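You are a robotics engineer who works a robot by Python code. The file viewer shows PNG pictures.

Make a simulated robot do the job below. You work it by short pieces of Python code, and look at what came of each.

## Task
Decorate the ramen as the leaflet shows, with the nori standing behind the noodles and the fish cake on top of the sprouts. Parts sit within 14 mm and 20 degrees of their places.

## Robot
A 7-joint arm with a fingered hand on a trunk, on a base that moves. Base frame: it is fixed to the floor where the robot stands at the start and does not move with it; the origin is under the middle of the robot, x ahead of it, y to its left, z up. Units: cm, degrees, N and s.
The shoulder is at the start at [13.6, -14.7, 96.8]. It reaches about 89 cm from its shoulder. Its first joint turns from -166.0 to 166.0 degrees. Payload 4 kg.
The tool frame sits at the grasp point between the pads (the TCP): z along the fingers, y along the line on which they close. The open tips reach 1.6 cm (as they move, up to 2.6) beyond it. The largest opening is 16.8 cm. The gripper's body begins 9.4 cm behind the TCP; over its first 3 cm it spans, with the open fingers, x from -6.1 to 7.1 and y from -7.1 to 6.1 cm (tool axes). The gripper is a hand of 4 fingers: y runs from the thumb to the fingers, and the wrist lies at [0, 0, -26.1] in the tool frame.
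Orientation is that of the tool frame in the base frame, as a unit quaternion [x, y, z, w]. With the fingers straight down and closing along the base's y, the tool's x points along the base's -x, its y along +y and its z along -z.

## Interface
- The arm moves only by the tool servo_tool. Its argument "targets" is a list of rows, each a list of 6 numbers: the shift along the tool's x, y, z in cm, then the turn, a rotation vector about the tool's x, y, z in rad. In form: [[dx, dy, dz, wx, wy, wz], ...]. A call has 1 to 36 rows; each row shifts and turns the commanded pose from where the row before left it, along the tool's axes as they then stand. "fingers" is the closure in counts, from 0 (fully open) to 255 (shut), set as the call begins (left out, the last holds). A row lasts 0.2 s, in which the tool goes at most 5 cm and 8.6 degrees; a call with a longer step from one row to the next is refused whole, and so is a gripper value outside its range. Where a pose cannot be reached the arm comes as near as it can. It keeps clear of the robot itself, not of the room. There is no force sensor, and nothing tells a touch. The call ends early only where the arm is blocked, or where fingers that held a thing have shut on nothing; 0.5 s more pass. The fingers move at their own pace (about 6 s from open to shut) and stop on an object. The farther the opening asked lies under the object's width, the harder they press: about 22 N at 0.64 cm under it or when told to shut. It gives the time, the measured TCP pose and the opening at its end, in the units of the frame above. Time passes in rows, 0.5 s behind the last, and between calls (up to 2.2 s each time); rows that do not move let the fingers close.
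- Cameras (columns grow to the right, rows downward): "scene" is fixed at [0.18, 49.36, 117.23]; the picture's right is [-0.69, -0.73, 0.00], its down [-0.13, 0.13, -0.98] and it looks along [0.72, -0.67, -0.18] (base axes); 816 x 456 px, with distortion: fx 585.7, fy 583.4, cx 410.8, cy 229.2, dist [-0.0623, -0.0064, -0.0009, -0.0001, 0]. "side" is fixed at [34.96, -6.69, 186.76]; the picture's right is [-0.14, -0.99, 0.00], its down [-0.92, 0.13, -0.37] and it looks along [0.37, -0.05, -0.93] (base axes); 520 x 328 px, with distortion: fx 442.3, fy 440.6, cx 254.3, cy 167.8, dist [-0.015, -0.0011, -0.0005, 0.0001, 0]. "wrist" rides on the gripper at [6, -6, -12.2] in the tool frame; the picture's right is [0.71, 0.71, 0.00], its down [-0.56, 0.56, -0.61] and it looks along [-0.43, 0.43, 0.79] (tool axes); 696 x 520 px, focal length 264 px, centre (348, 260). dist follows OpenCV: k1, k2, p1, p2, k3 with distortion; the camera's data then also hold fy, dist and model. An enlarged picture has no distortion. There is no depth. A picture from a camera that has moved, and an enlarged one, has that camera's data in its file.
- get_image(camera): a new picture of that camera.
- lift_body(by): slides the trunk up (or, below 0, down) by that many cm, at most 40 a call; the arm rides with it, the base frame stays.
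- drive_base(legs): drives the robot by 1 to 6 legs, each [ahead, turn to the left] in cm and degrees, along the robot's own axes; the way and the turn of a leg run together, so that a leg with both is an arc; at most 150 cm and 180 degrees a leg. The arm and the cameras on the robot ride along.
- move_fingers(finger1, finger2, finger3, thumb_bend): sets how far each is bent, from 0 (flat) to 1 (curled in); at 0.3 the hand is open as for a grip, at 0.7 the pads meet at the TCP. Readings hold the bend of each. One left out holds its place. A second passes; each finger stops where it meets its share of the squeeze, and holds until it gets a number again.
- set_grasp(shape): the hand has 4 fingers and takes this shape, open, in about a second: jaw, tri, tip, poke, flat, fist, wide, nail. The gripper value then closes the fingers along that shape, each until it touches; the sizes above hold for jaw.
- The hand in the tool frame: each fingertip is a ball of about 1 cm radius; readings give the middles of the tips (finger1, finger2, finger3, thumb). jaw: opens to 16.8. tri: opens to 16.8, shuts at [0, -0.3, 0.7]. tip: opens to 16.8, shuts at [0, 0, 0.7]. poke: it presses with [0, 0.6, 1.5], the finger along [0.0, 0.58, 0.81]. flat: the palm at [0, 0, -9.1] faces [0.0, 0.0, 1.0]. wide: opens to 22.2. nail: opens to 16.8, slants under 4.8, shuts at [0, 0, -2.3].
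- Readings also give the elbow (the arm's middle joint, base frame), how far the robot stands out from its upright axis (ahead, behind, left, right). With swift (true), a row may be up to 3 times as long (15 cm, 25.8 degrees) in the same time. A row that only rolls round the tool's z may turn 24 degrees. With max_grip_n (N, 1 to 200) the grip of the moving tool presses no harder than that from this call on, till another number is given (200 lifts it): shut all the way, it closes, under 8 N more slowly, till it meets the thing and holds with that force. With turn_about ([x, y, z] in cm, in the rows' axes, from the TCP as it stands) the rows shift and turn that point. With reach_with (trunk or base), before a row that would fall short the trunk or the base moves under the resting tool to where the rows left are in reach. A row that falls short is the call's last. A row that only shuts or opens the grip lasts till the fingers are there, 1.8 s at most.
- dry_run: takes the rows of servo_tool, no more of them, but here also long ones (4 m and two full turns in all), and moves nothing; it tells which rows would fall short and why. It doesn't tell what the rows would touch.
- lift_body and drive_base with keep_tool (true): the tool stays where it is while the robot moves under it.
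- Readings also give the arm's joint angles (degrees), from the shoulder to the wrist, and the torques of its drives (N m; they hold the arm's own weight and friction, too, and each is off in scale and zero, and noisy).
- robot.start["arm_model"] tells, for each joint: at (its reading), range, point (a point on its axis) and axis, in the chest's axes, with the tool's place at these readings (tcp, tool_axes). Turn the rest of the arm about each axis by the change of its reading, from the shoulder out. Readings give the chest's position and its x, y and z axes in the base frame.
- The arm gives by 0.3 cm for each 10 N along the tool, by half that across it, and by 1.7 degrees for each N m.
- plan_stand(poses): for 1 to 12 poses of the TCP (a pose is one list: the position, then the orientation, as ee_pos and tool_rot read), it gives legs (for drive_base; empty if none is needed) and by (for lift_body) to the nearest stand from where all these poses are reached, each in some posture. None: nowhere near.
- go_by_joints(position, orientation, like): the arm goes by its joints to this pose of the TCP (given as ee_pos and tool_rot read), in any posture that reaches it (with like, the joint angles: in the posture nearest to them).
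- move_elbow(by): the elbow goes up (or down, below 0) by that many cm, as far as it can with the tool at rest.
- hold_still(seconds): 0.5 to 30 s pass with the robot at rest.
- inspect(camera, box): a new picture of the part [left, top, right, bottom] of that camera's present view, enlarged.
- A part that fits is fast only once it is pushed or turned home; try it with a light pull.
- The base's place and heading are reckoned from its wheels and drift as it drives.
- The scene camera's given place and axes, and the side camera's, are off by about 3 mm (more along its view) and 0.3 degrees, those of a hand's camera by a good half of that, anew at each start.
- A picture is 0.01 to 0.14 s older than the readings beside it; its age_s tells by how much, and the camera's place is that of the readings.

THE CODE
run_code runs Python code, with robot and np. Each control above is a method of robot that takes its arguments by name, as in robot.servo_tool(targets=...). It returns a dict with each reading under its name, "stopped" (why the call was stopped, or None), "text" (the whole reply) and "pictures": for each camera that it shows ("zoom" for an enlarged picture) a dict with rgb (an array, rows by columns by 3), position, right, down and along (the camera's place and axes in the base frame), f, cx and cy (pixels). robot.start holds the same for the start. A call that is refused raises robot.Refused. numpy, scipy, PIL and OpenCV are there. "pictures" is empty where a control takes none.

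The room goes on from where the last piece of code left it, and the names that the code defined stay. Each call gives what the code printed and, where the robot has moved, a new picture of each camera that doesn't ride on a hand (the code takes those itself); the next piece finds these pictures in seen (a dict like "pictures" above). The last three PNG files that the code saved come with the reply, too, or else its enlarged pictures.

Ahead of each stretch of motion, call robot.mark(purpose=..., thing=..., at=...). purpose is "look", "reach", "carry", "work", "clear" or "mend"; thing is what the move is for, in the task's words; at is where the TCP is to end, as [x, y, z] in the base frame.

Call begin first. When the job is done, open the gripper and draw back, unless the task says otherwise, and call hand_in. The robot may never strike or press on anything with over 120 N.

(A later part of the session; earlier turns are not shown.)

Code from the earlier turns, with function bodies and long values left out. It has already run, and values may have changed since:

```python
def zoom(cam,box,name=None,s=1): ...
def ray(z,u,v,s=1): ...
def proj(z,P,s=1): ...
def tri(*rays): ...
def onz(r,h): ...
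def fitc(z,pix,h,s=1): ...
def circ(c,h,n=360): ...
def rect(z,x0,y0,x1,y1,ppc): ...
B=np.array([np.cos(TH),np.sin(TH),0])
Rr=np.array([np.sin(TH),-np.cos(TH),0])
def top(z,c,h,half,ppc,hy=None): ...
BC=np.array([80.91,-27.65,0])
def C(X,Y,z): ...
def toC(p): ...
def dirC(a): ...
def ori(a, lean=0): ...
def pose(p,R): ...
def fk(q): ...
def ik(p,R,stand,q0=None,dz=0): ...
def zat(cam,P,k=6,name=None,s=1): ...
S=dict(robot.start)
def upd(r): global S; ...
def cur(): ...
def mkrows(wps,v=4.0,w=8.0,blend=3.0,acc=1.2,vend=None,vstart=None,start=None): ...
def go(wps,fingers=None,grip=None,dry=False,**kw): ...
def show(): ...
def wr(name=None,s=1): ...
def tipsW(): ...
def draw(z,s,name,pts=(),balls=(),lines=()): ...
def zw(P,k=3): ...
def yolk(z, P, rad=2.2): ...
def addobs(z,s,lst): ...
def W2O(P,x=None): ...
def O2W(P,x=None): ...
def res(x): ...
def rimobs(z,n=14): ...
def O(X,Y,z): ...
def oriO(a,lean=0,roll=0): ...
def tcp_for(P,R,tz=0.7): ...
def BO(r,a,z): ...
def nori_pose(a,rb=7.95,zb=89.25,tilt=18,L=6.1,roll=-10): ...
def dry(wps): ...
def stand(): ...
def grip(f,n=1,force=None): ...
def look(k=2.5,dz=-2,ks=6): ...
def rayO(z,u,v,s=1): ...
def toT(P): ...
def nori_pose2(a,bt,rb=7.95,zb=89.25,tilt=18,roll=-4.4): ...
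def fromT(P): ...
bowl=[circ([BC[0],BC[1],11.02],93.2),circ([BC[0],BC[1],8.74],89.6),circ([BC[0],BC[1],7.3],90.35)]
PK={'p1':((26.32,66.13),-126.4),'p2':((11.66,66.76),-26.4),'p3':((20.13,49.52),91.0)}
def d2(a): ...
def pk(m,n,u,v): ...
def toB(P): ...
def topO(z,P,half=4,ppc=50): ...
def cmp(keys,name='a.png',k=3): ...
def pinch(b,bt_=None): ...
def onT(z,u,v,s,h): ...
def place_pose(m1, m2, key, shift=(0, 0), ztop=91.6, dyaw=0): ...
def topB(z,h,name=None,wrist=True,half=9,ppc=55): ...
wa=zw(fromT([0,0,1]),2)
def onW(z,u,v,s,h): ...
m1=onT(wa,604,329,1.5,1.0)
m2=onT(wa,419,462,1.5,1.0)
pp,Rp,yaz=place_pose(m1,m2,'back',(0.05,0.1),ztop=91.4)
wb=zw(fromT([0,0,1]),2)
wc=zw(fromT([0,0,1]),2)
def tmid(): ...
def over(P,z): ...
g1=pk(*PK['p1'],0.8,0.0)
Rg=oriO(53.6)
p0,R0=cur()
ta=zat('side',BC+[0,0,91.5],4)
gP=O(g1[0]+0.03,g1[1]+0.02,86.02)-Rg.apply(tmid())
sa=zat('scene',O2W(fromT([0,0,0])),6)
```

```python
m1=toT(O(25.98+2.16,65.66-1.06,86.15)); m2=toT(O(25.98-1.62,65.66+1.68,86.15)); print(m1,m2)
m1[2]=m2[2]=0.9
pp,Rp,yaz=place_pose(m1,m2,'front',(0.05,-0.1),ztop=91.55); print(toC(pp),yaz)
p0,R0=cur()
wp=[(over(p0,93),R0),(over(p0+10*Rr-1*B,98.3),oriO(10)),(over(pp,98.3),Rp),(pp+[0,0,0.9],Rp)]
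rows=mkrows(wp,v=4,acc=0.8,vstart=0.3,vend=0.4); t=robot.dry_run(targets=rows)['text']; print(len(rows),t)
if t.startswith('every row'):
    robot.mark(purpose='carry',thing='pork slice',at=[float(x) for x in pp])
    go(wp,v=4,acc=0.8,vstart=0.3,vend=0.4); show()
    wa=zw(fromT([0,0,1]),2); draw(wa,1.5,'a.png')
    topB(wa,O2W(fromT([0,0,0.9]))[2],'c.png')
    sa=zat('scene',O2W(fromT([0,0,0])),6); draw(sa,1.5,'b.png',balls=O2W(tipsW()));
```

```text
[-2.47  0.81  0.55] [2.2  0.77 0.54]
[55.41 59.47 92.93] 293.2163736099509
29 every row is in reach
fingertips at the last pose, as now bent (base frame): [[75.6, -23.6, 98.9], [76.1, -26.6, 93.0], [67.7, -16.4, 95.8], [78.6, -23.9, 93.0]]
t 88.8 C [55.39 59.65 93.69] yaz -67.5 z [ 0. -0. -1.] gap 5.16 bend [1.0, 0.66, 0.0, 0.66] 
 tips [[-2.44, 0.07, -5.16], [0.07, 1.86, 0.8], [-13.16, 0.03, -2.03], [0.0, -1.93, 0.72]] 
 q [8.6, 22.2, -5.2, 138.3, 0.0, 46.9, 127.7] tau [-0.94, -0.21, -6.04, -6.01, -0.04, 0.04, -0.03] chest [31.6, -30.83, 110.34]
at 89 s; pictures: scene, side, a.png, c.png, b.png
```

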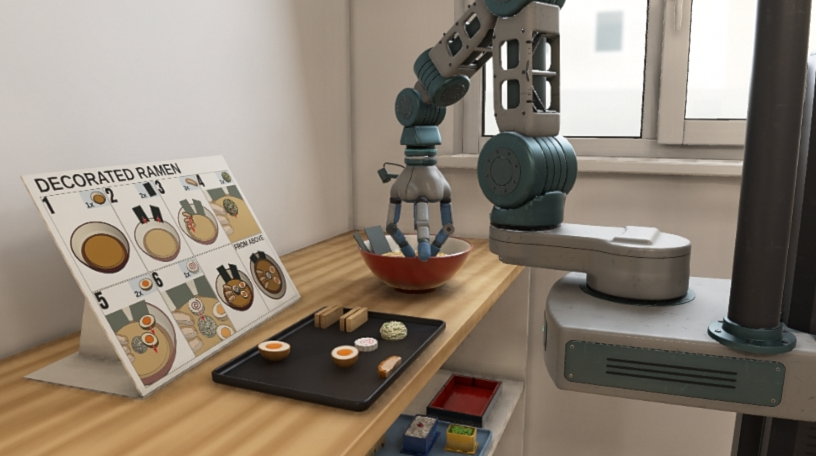

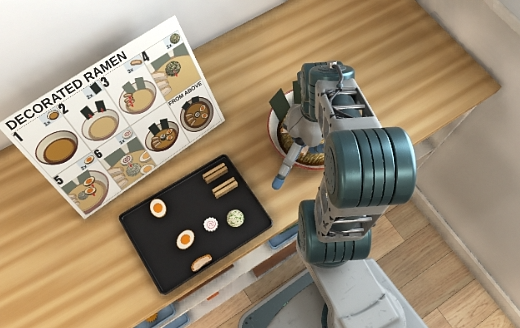

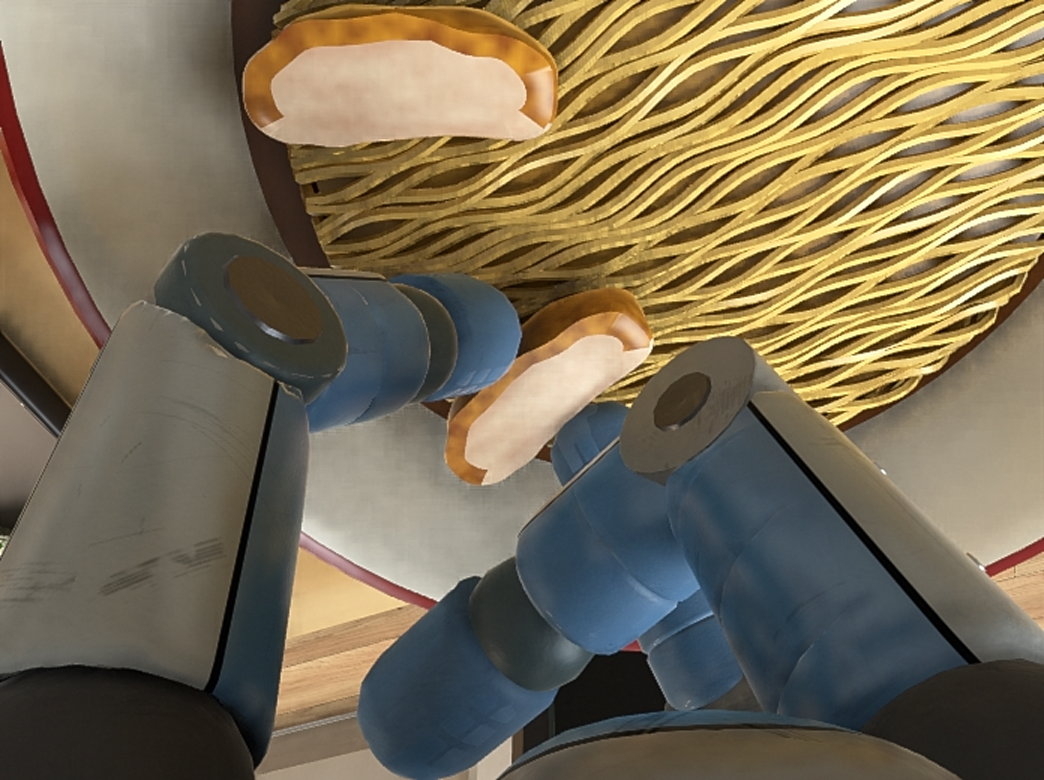

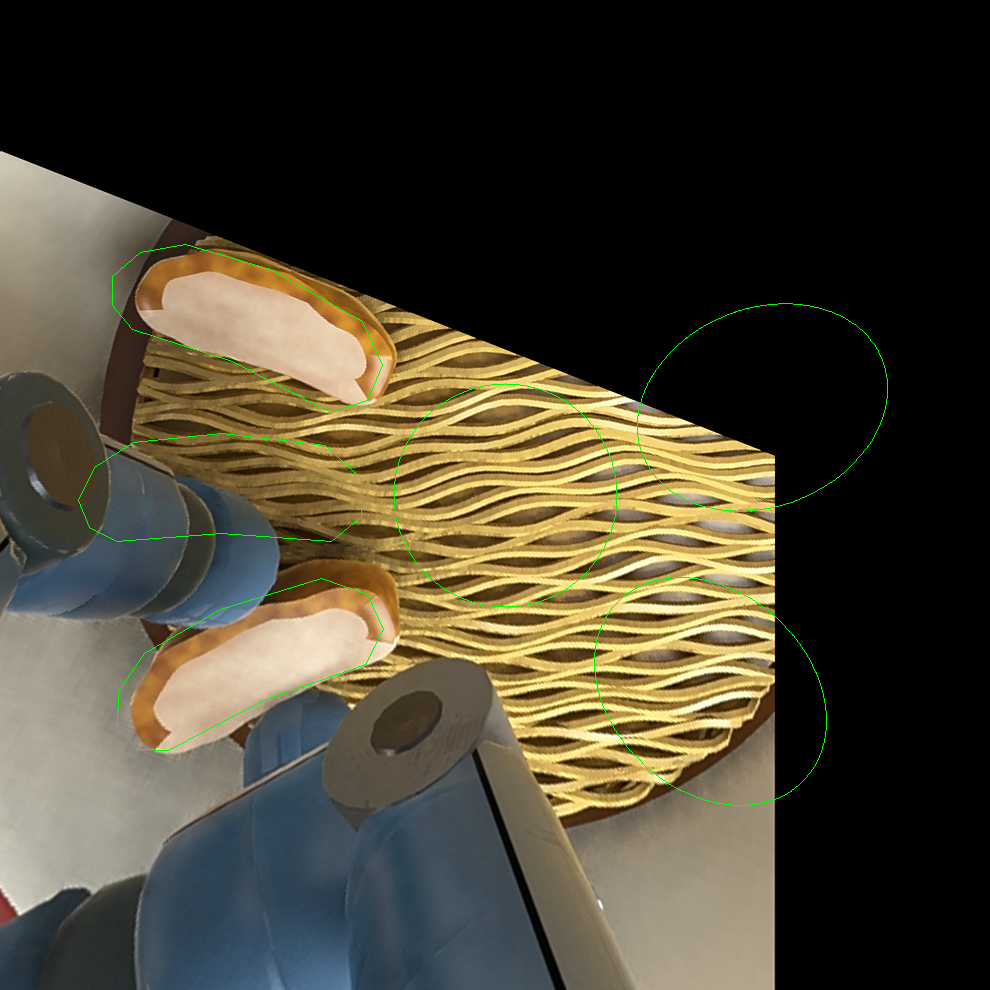

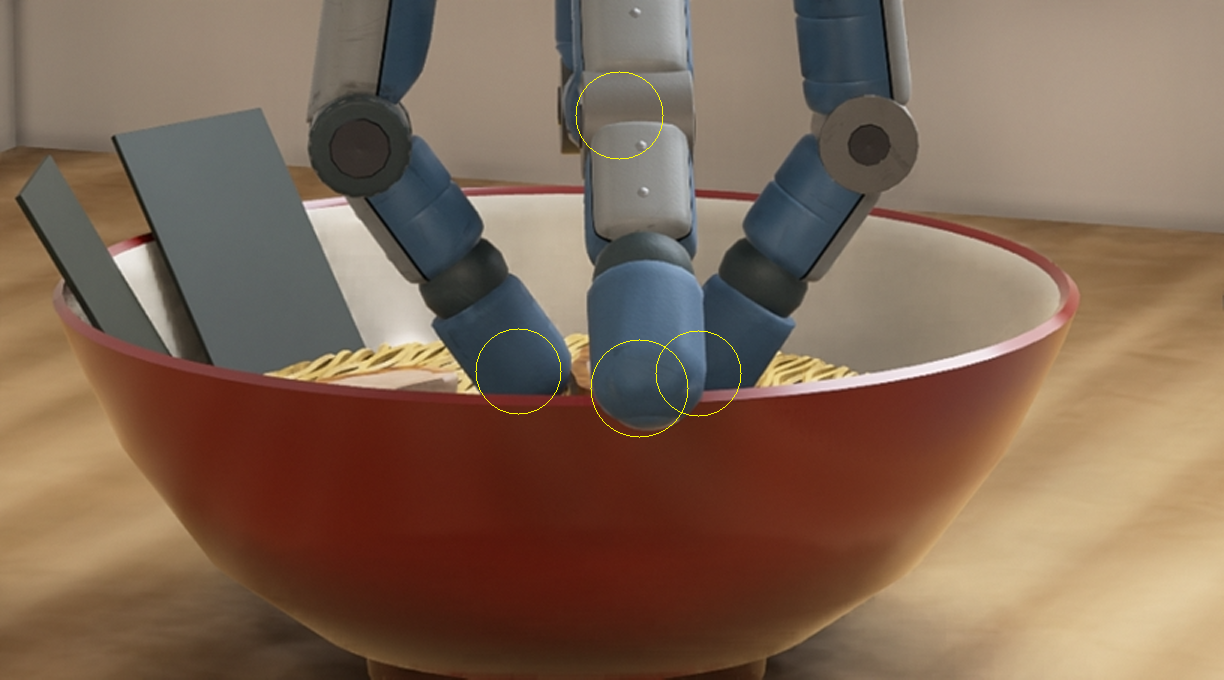

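```python
best=None
for h in np.arange(0.4,1.3,0.05):
    a=onT(wa,481,484,1.5,h); b=onT(wa,651,345,1.5,h); e=np.linalg.norm((a-m1)[:2])**2+np.linalg.norm((b-m2)[:2])**2
    if best is None or e<best[0]: best=(e,a,b)
print(best); _,m1,m2=best
pp,Rp,yaz=place_pose(m1,m2,'front',(-0.05,-0.1),ztop=91.55); print(toC(pp),yaz)
go([(pp,Rp)],v=0.6,acc=0.25); show()
wb=zw(fromT([0,0,1]),2); draw(wb,1.5,'a.png')
robot.mark(purpose='clear',thing='pork slice',at=[float(x) for x in pp+[0,0,6]])
pinch(0.565); show()
wc=zw(fromT([0,0,1]),2); draw(wc,1.5,'b.png'); topB(wc,91.55,'c.png');
```

```text
(np.float64(0.16924256626835563), array([-2.31,  1.01,  0.9 ]), array([2.48, 0.94, 0.9 ]))
[55.04 59.56 92.93] 292.91888221683547
t 89.6 C [55.12 59.51 93.05] yaz -67.9 z [ 0. -0. -1.] gap 5.16 bend [1.0, 0.66, 0.0, 0.66] 
 tips [[-2.44, 0.07, -5.16], [0.07, 1.86, 0.8], [-13.16, 0.03, -2.03], [0.0, -1.93, 0.72]] 
 q [8.2, 22.4, -4.3, 139.3, 0.0, 44.9, 128.4] tau [-1.13, 0.08, -6.19, -5.87, -0.03, 0.01, -0.02] chest [31.62, -30.84, 110.34]
90.9 [1.0, 0.63, 0.0, 0.63] [[-2.44, 0.07, -5.16], [0.01, 2.35, 0.76], [-13.16, 0.03, -2.03], [-0.02, -2.52, 0.68]]
t 90.9 C [55.12 59.51 93.08] yaz -67.9 z [ 0. -0. -1.] gap 5.32 bend [1.0, 0.63, 0.0, 0.63] 
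 tips [[-2.44, 0.07, -5.16], [0.01, 2.35, 0.76], [-13.16, 0.03, -2.03], [-0.02, -2.52, 0.68]] 
 q [8.2, 22.4, -4.3, 139.3, 0.0, 45.0, 128.4] tau [-0.81, -0.29, -5.82, -5.99, 0.01, 0.09, -0.02] chest [31.61, -30.84, 110.34]
at 91 s; pictures: scene, side, a.png, b.png, c.png
```

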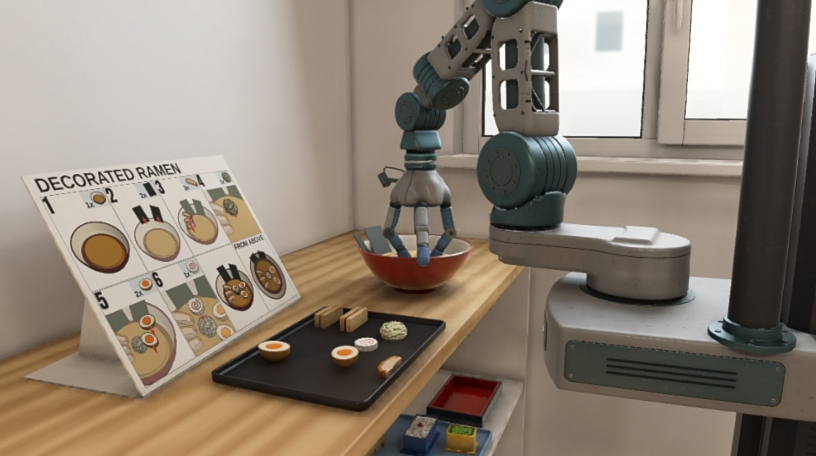

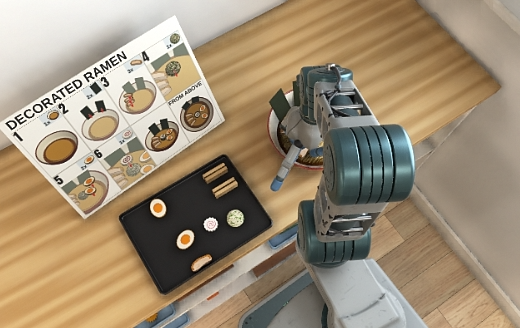

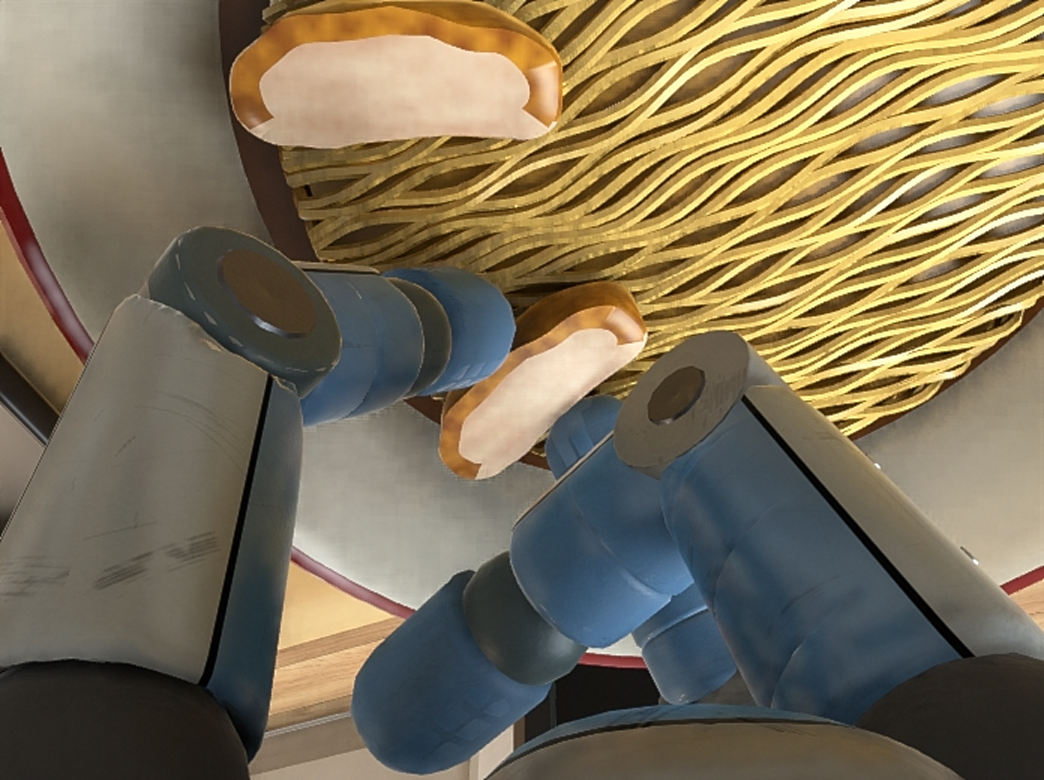

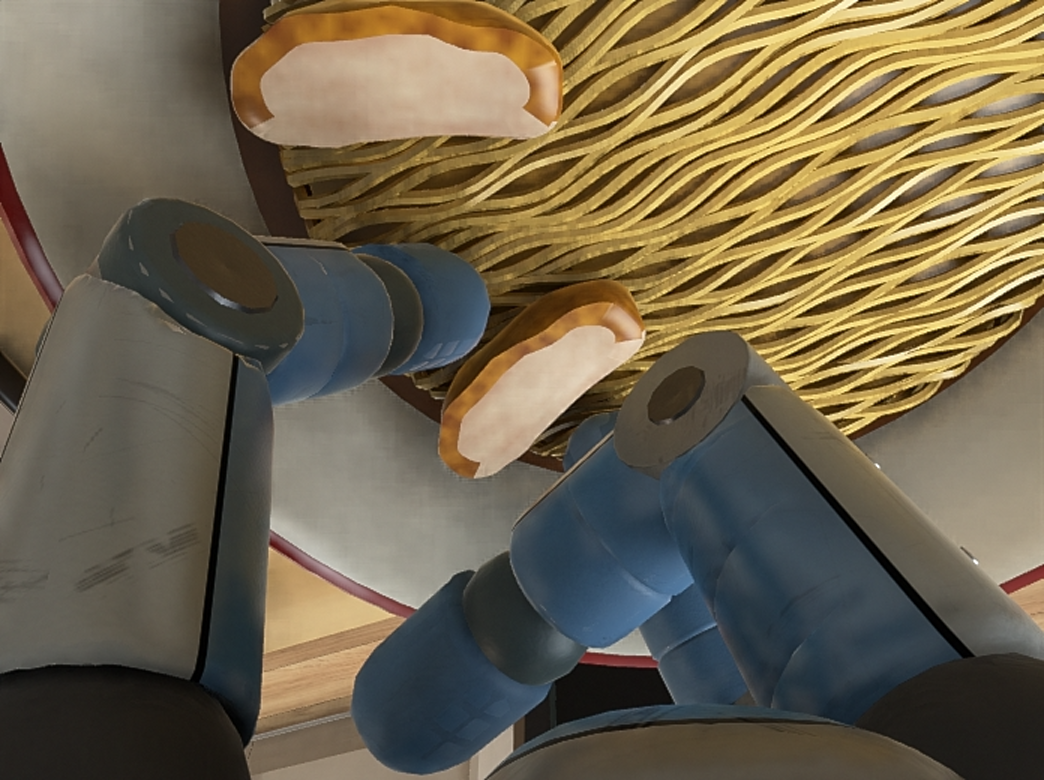

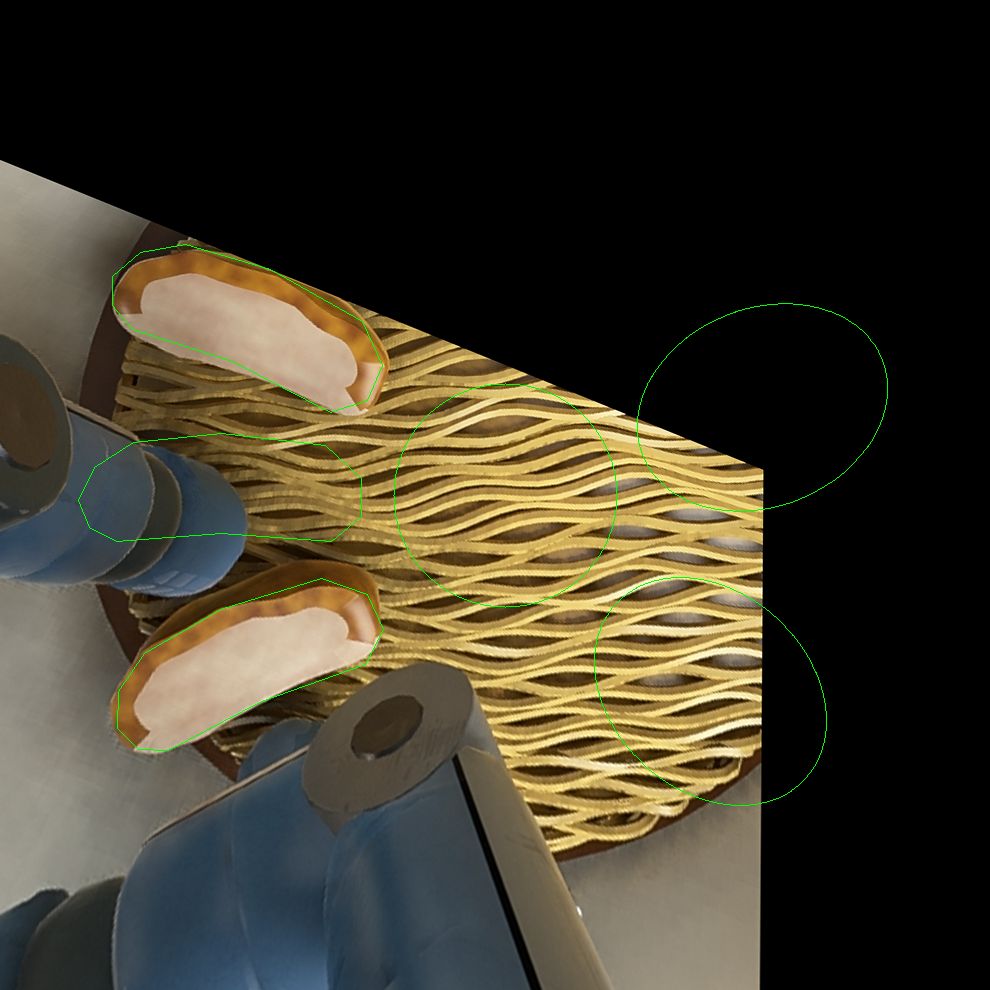

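```python
g3=pk(*PK['p3'],0.52,0.0); Rg=oriO(1.0); gP=O(g3[0],g3[1],86.05)-Rg.apply([0,0,1.0]); print(g3,toC(gP))
p0,R0=cur()
wp=[(over(p0,98.3),R0),(over(gP+6*Rr+2*B,96.5),oriO(-10)),(gP+[0,0,1.8],Rg)]
go(wp+[(gP,Rg)],v=4,acc=1.0,vstart=0.5,vend=0.5,dry=True)
```

```text
[20.12 50.04] [20.82 51.05 87.58]
19 every row is in reach
fingertips at the last pose, as now bent (base frame): [[52.9, 1.6, 92.9], [56.0, 0.5, 86.9], [43.2, -3.0, 89.7], [53.9, 4.9, 87.0]]
at 91 s; pictures: scene, side
```

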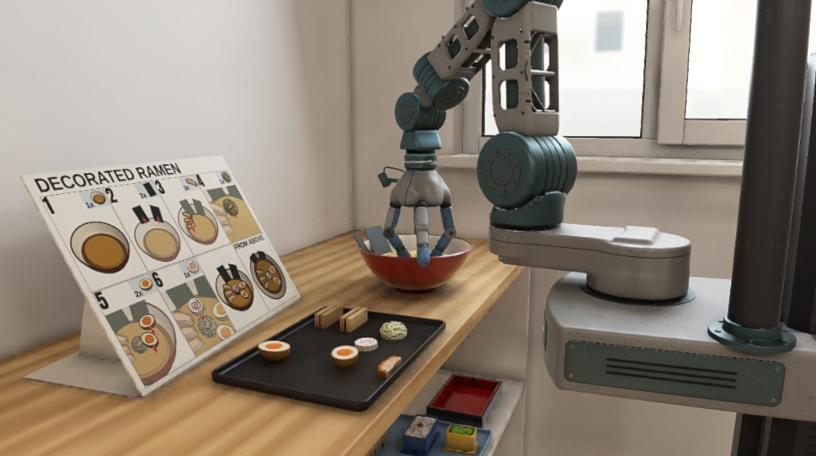

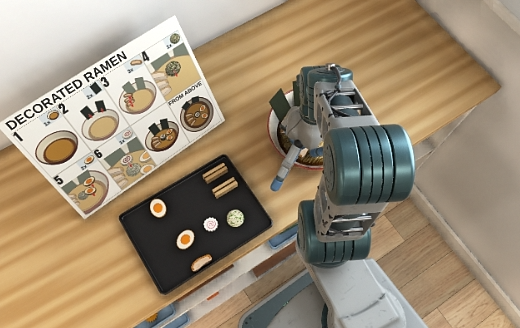

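```python
robot.mark(purpose='reach',thing='pork slice',at=[float(x) for x in gP])
wp=[(over(p0,98.3),R0),(over(gP+3*Rr+3*B,96),oriO(-22)),(gP+[0,0,1.8],Rg)]
go(wp,v=4,acc=1.0,vstart=0.5,vend=0.5); show()
cmp(['p3'])
sa=zat('scene',O2W(fromT([0,0,0])),6); draw(sa,1.5,'b.png',balls=O2W(tipsW()))
ta=zat('side',BC+[0,0,91.5],4); topB(ta,91.55,'c.png',False);
```

```text
t 95.4 C [20.79 51.03 89.62] yaz 0.3 z [-0. -0. -1.] gap 5.93 bend [1.0, 0.56, 0.0, 0.56] 
 tips [[-2.44, 0.07, -5.16], [-0.01, 3.94, 0.66], [-13.16, 0.03, -2.03], [0.03, -3.91, 0.66]] 
 q [-61.5, 48.7, -2.0, 146.0, -0.4, 36.0, 104.1] tau [-0.63, -0.37, -6.11, -4.95, 0.08, -0.02, -0.04] chest [31.6, -30.82, 110.29]
at 95 s; pictures: scene, side, a.png, b.png, c.png
```

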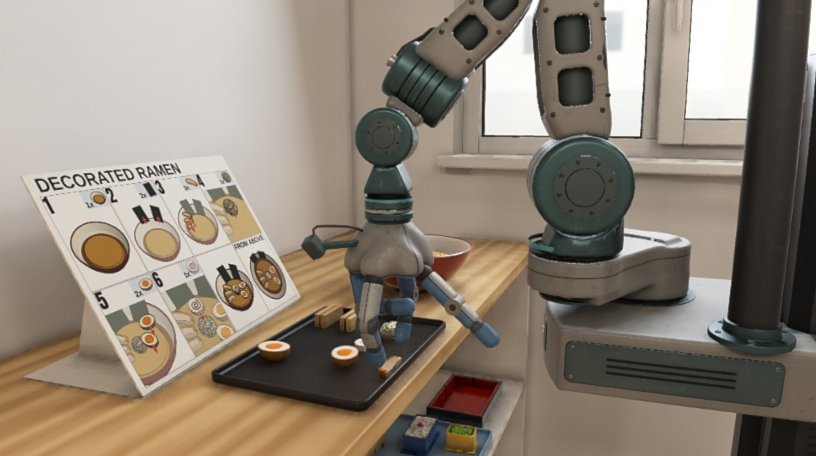

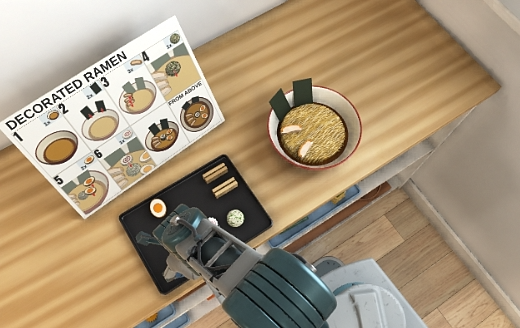

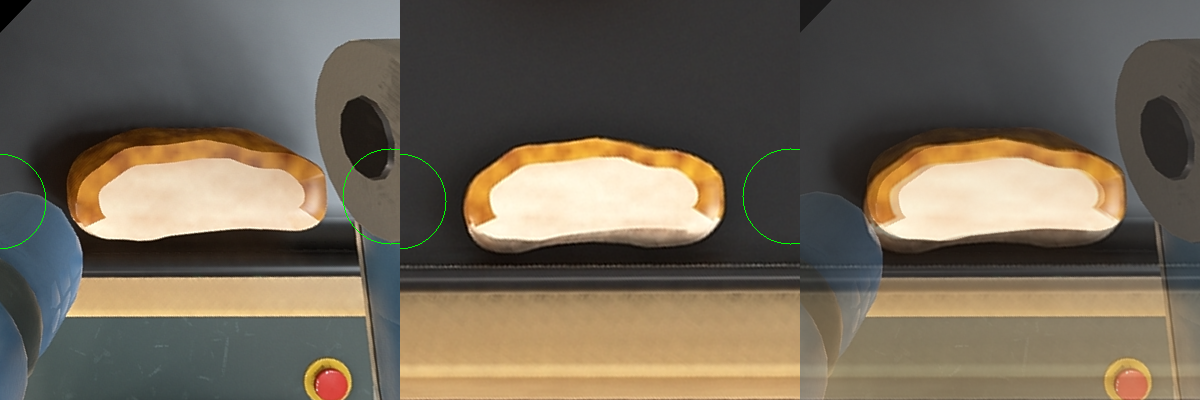

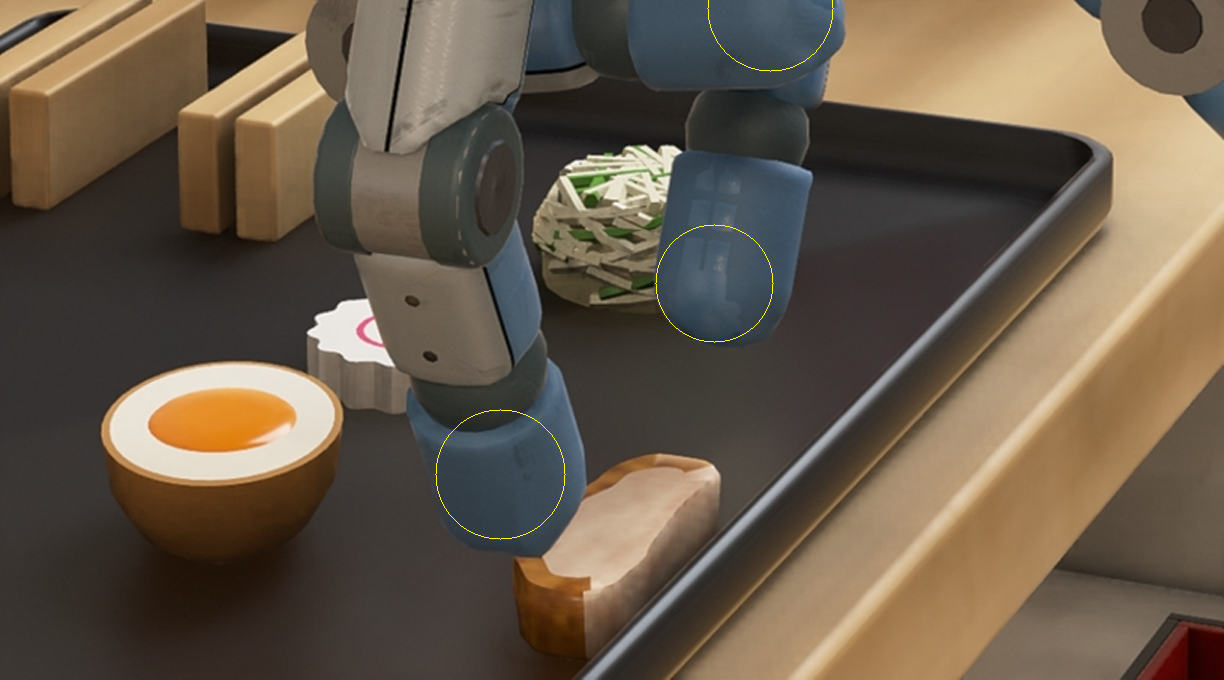

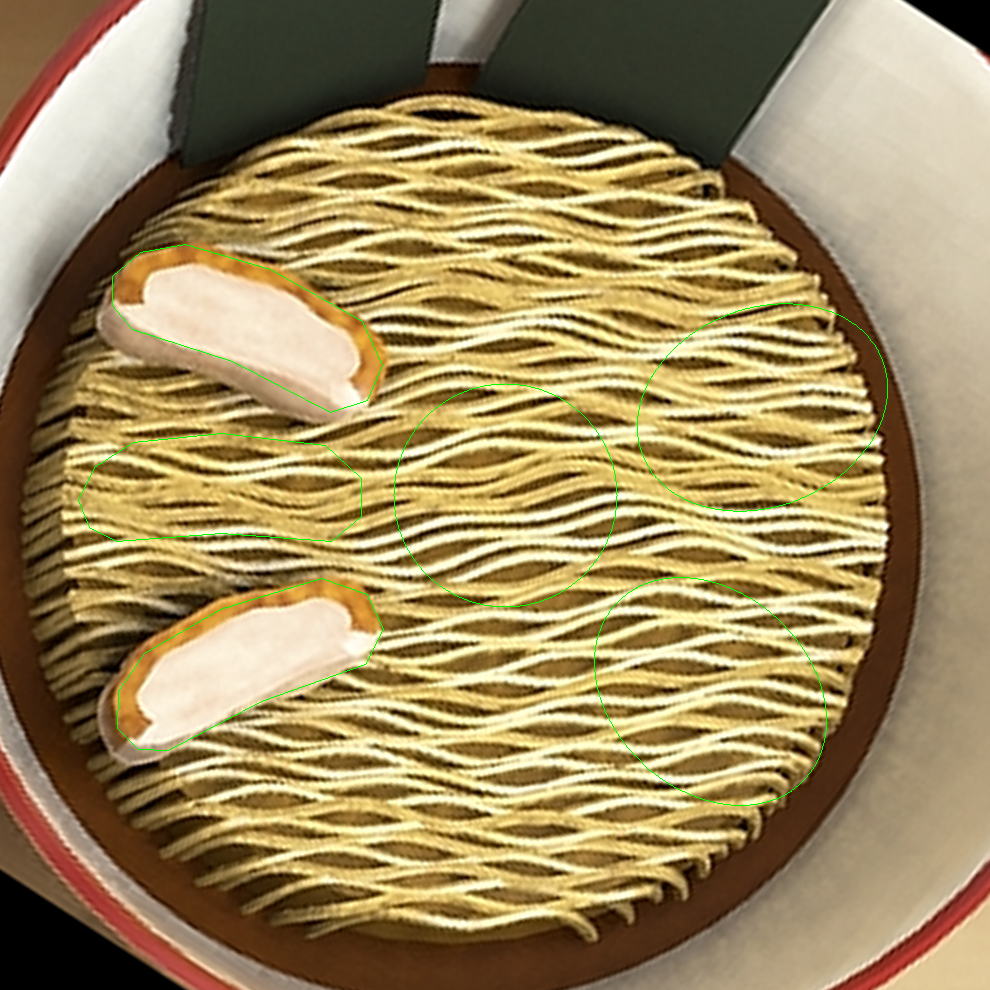

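```python
Rg=oriO(2.0); gP=O(20.2,50.07,86.0)-Rg.apply(tmid()); print(toC(gP))
go([(gP,Rg)],v=0.8,acc=0.3); show()
pinch(0.63); show()
cmp(['p3'])
sa=zat('scene',O2W(fromT([0,0,0])),6); draw(sa,1.5,'b.png',balls=O2W(tipsW()));
```

```text
[20.88 51.07 87.19]
t 97.0 C [20.75 51.13 87.06] yaz 1.2 z [-0. -0. -1.] gap 5.93 bend [1.0, 0.56, 0.0, 0.56] 
 tips [[-2.44, 0.07, -5.16], [-0.01, 3.88, 0.61], [-13.16, 0.03, -2.03], [0.03, -3.91, 0.66]] 
 q [-69.4, 60.0, 6.4, 142.7, -0.4, 31.0, 99.7] tau [-0.45, -0.04, -6.14, -4.3, 0.08, -0.08, -0.06] chest [31.6, -30.84, 110.29]
97.9 [1.0, 0.57, 0.0, 0.58] [[-2.44, 0.07, -5.16], [0.01, 3.68, 0.74], [-13.16, 0.03, -2.03], [-0.12, -3.71, 0.77]]
t 97.9 C [20.73 51.01 87.09] yaz 1.4 z [-0.01  0.   -1.  ] gap 5.88 bend [1.0, 0.57, 0.0, 0.58] 
 tips [[-2.44, 0.07, -5.16], [0.01, 3.68, 0.74], [-13.16, 0.03, -2.03], [-0.12, -3.71, 0.77]] 
 q [-69.6, 59.9, 6.3, 142.7, -0.3, 30.9, 99.8] tau [0.14, 0.63, -5.95, -3.78, 0.44, -0.06, -0.04] chest [31.56, -31.03, 110.27]
at 98 s; pictures: scene, side, a.png, b.png
```

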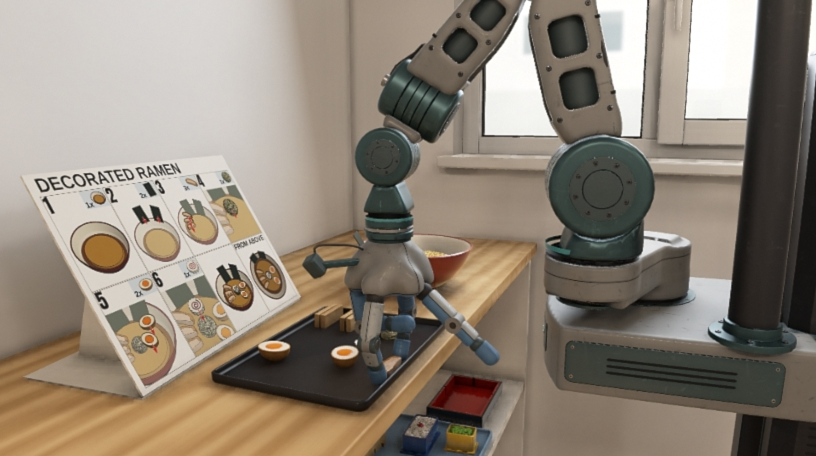

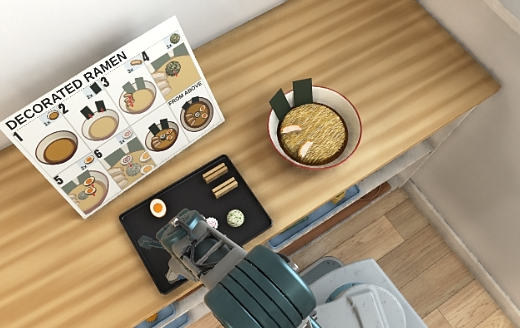

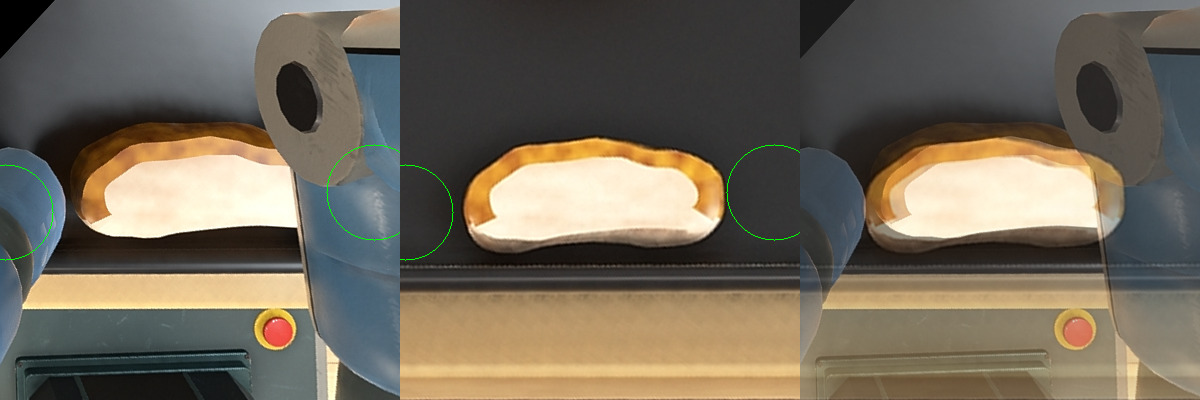

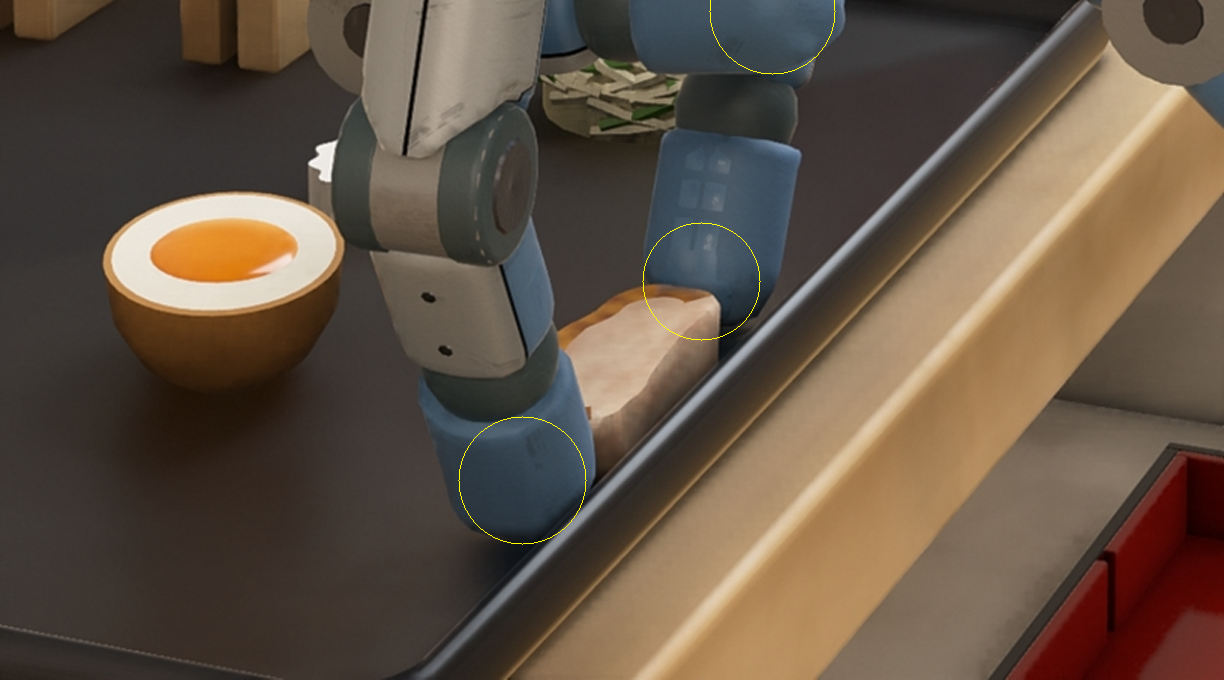

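```python
p0,R0=cur()
upd(robot.servo_tool(targets=[[0.05,0.1,-0.15,0,0,0]])); show()
pinch(0.63); show()
cmp(['p3'])
sa=zat('scene',O2W(fromT([0,0,0])),6); draw(sa,1.5,'b.png',balls=O2W(tipsW()));
```

```text
t 98.5 C [20.84 51.   87.14] yaz 1.4 z [-0.  0. -1.] gap 5.92 bend [1.0, 0.57, 0.0, 0.58] 
 tips [[-2.44, 0.07, -5.16], [0.04, 3.64, 0.66], [-13.16, 0.03, -2.03], [-0.12, -3.71, 0.77]] 
 q [-69.4, 60.0, 6.2, 142.7, -0.3, 31.0, 99.5] tau [0.16, 0.29, -6.33, -4.37, 0.56, -0.04, -0.04] chest [31.56, -31.02, 110.26]
99.7 [1.0, 0.59, 0.0, 0.59] [[-2.44, 0.07, -5.16], [-0.03, 3.27, 0.9], [-13.16, 0.03, -2.03], [0.02, -3.61, 0.96]]
t 99.7 C [20.88 51.13 87.31] yaz 1.2 z [-0.  0. -1.] gap 5.93 bend [1.0, 0.59, 0.0, 0.59] 
 tips [[-2.44, 0.07, -5.16], [-0.03, 3.27, 0.9], [-13.16, 0.03, -2.03], [0.02, -3.61, 0.96]] 
 q [-69.5, 59.9, 6.0, 142.6, -0.1, 31.2, 99.5] tau [-0.94, -0.5, -5.69, -4.64, -0.07, -0.04, -0.01] chest [31.56, -31.04, 110.27]
at 100 s; pictures: scene, side, a.png, b.png
```

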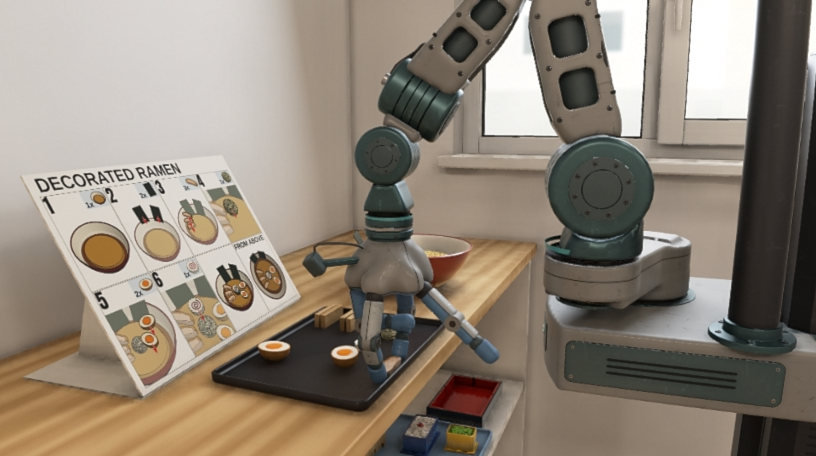

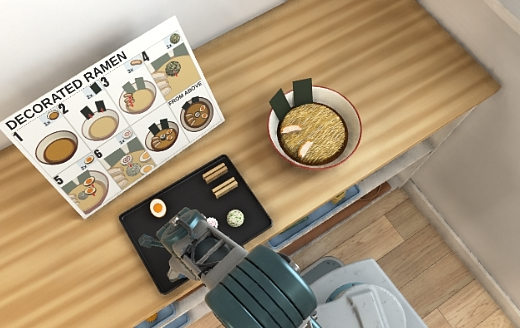

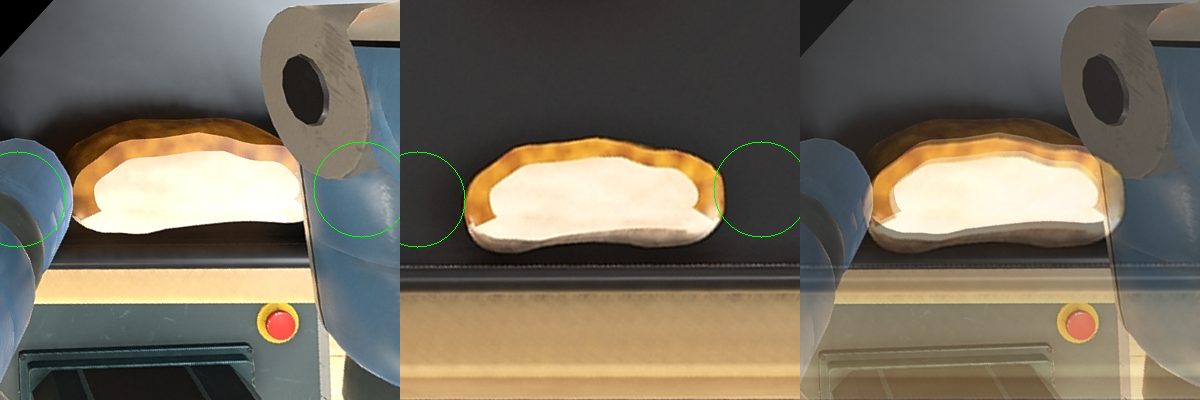

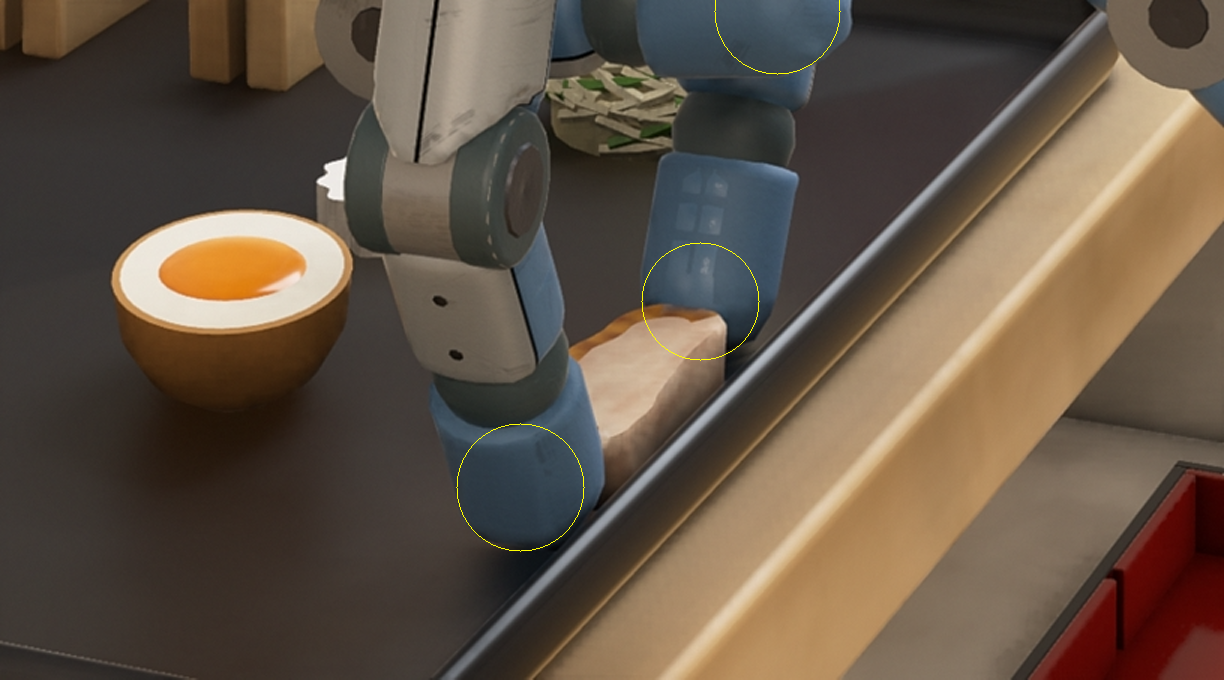

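```python
m1=toT(O(20.22-2.42,50-0.42,86.15)); m2=toT(O(20.22+2.3,50-0.28,86.15)); print(m1,m2)
m1[2]=m2[2]=1.1
pp,Rp,yaz=place_pose(m1,m2,'mid',(0.35,-0.1),ztop=91.55); print(toC(pp),yaz)
p0,R0=cur()
wp=[(over(p0,92),R0),(C(30,62,98.6),R0),(over(pp+0.3*Rr,98.6),Rp),(pp+[0,0,1.5],Rp)]
rows=mkrows(wp,v=4,acc=0.8,vstart=0.3,vend=0.4); t=robot.dry_run(targets=rows)['text']; print(len(rows),t)
if t.startswith('every row'):
    robot.mark(purpose='carry',thing='pork slice',at=[float(x) for x in pp])
    go(wp,v=4,acc=0.8,vstart=0.3,vend=0.4); show()
    wa=zw(fromT([0,0,1]),2); draw(wa,1.5,'a.png',lines=[W2O(c) for c in bowl])
    topB(wa,O2W(fromT([0,0,1.1]))[2],'c.png')
    sa=zat('scene',O2W(fromT([0,0,0])),6); draw(sa,1.5,'b.png',balls=O2W(tipsW()));
```

```text
[-0.46 -2.4   0.63] [-0.48  2.33  0.63]
[55.28 62.22 93.13] 0.23555125622101514
24 every row is in reach
fingertips at the last pose, as now bent (base frame): [[77.6, -25.1, 99.7], [81.1, -27.1, 93.6], [67.8, -29.5, 96.5], [78.2, -20.8, 93.6]]
t 104.9 C [55.35 62.26 94.57] yaz -0.3 z [ 0. -0. -1.] gap 6.05 bend [1.0, 0.58, 0.0, 0.61] 
 tips [[-2.44, 0.07, -5.16], [-0.02, 3.3, 1.03], [-13.16, 0.03, -2.03], [0.0, -3.58, 0.97]] 
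 q [-31.9, 73.9, 14.6, 111.8, 0.3, 53.6, 49.3] tau [-1.07, -0.13, -11.01, -6.17, 0.02, 0.11, -0.06] chest [31.59, -31.01, 110.26]
at 105 s; pictures: scene, side, a.png, c.png, b.png
```

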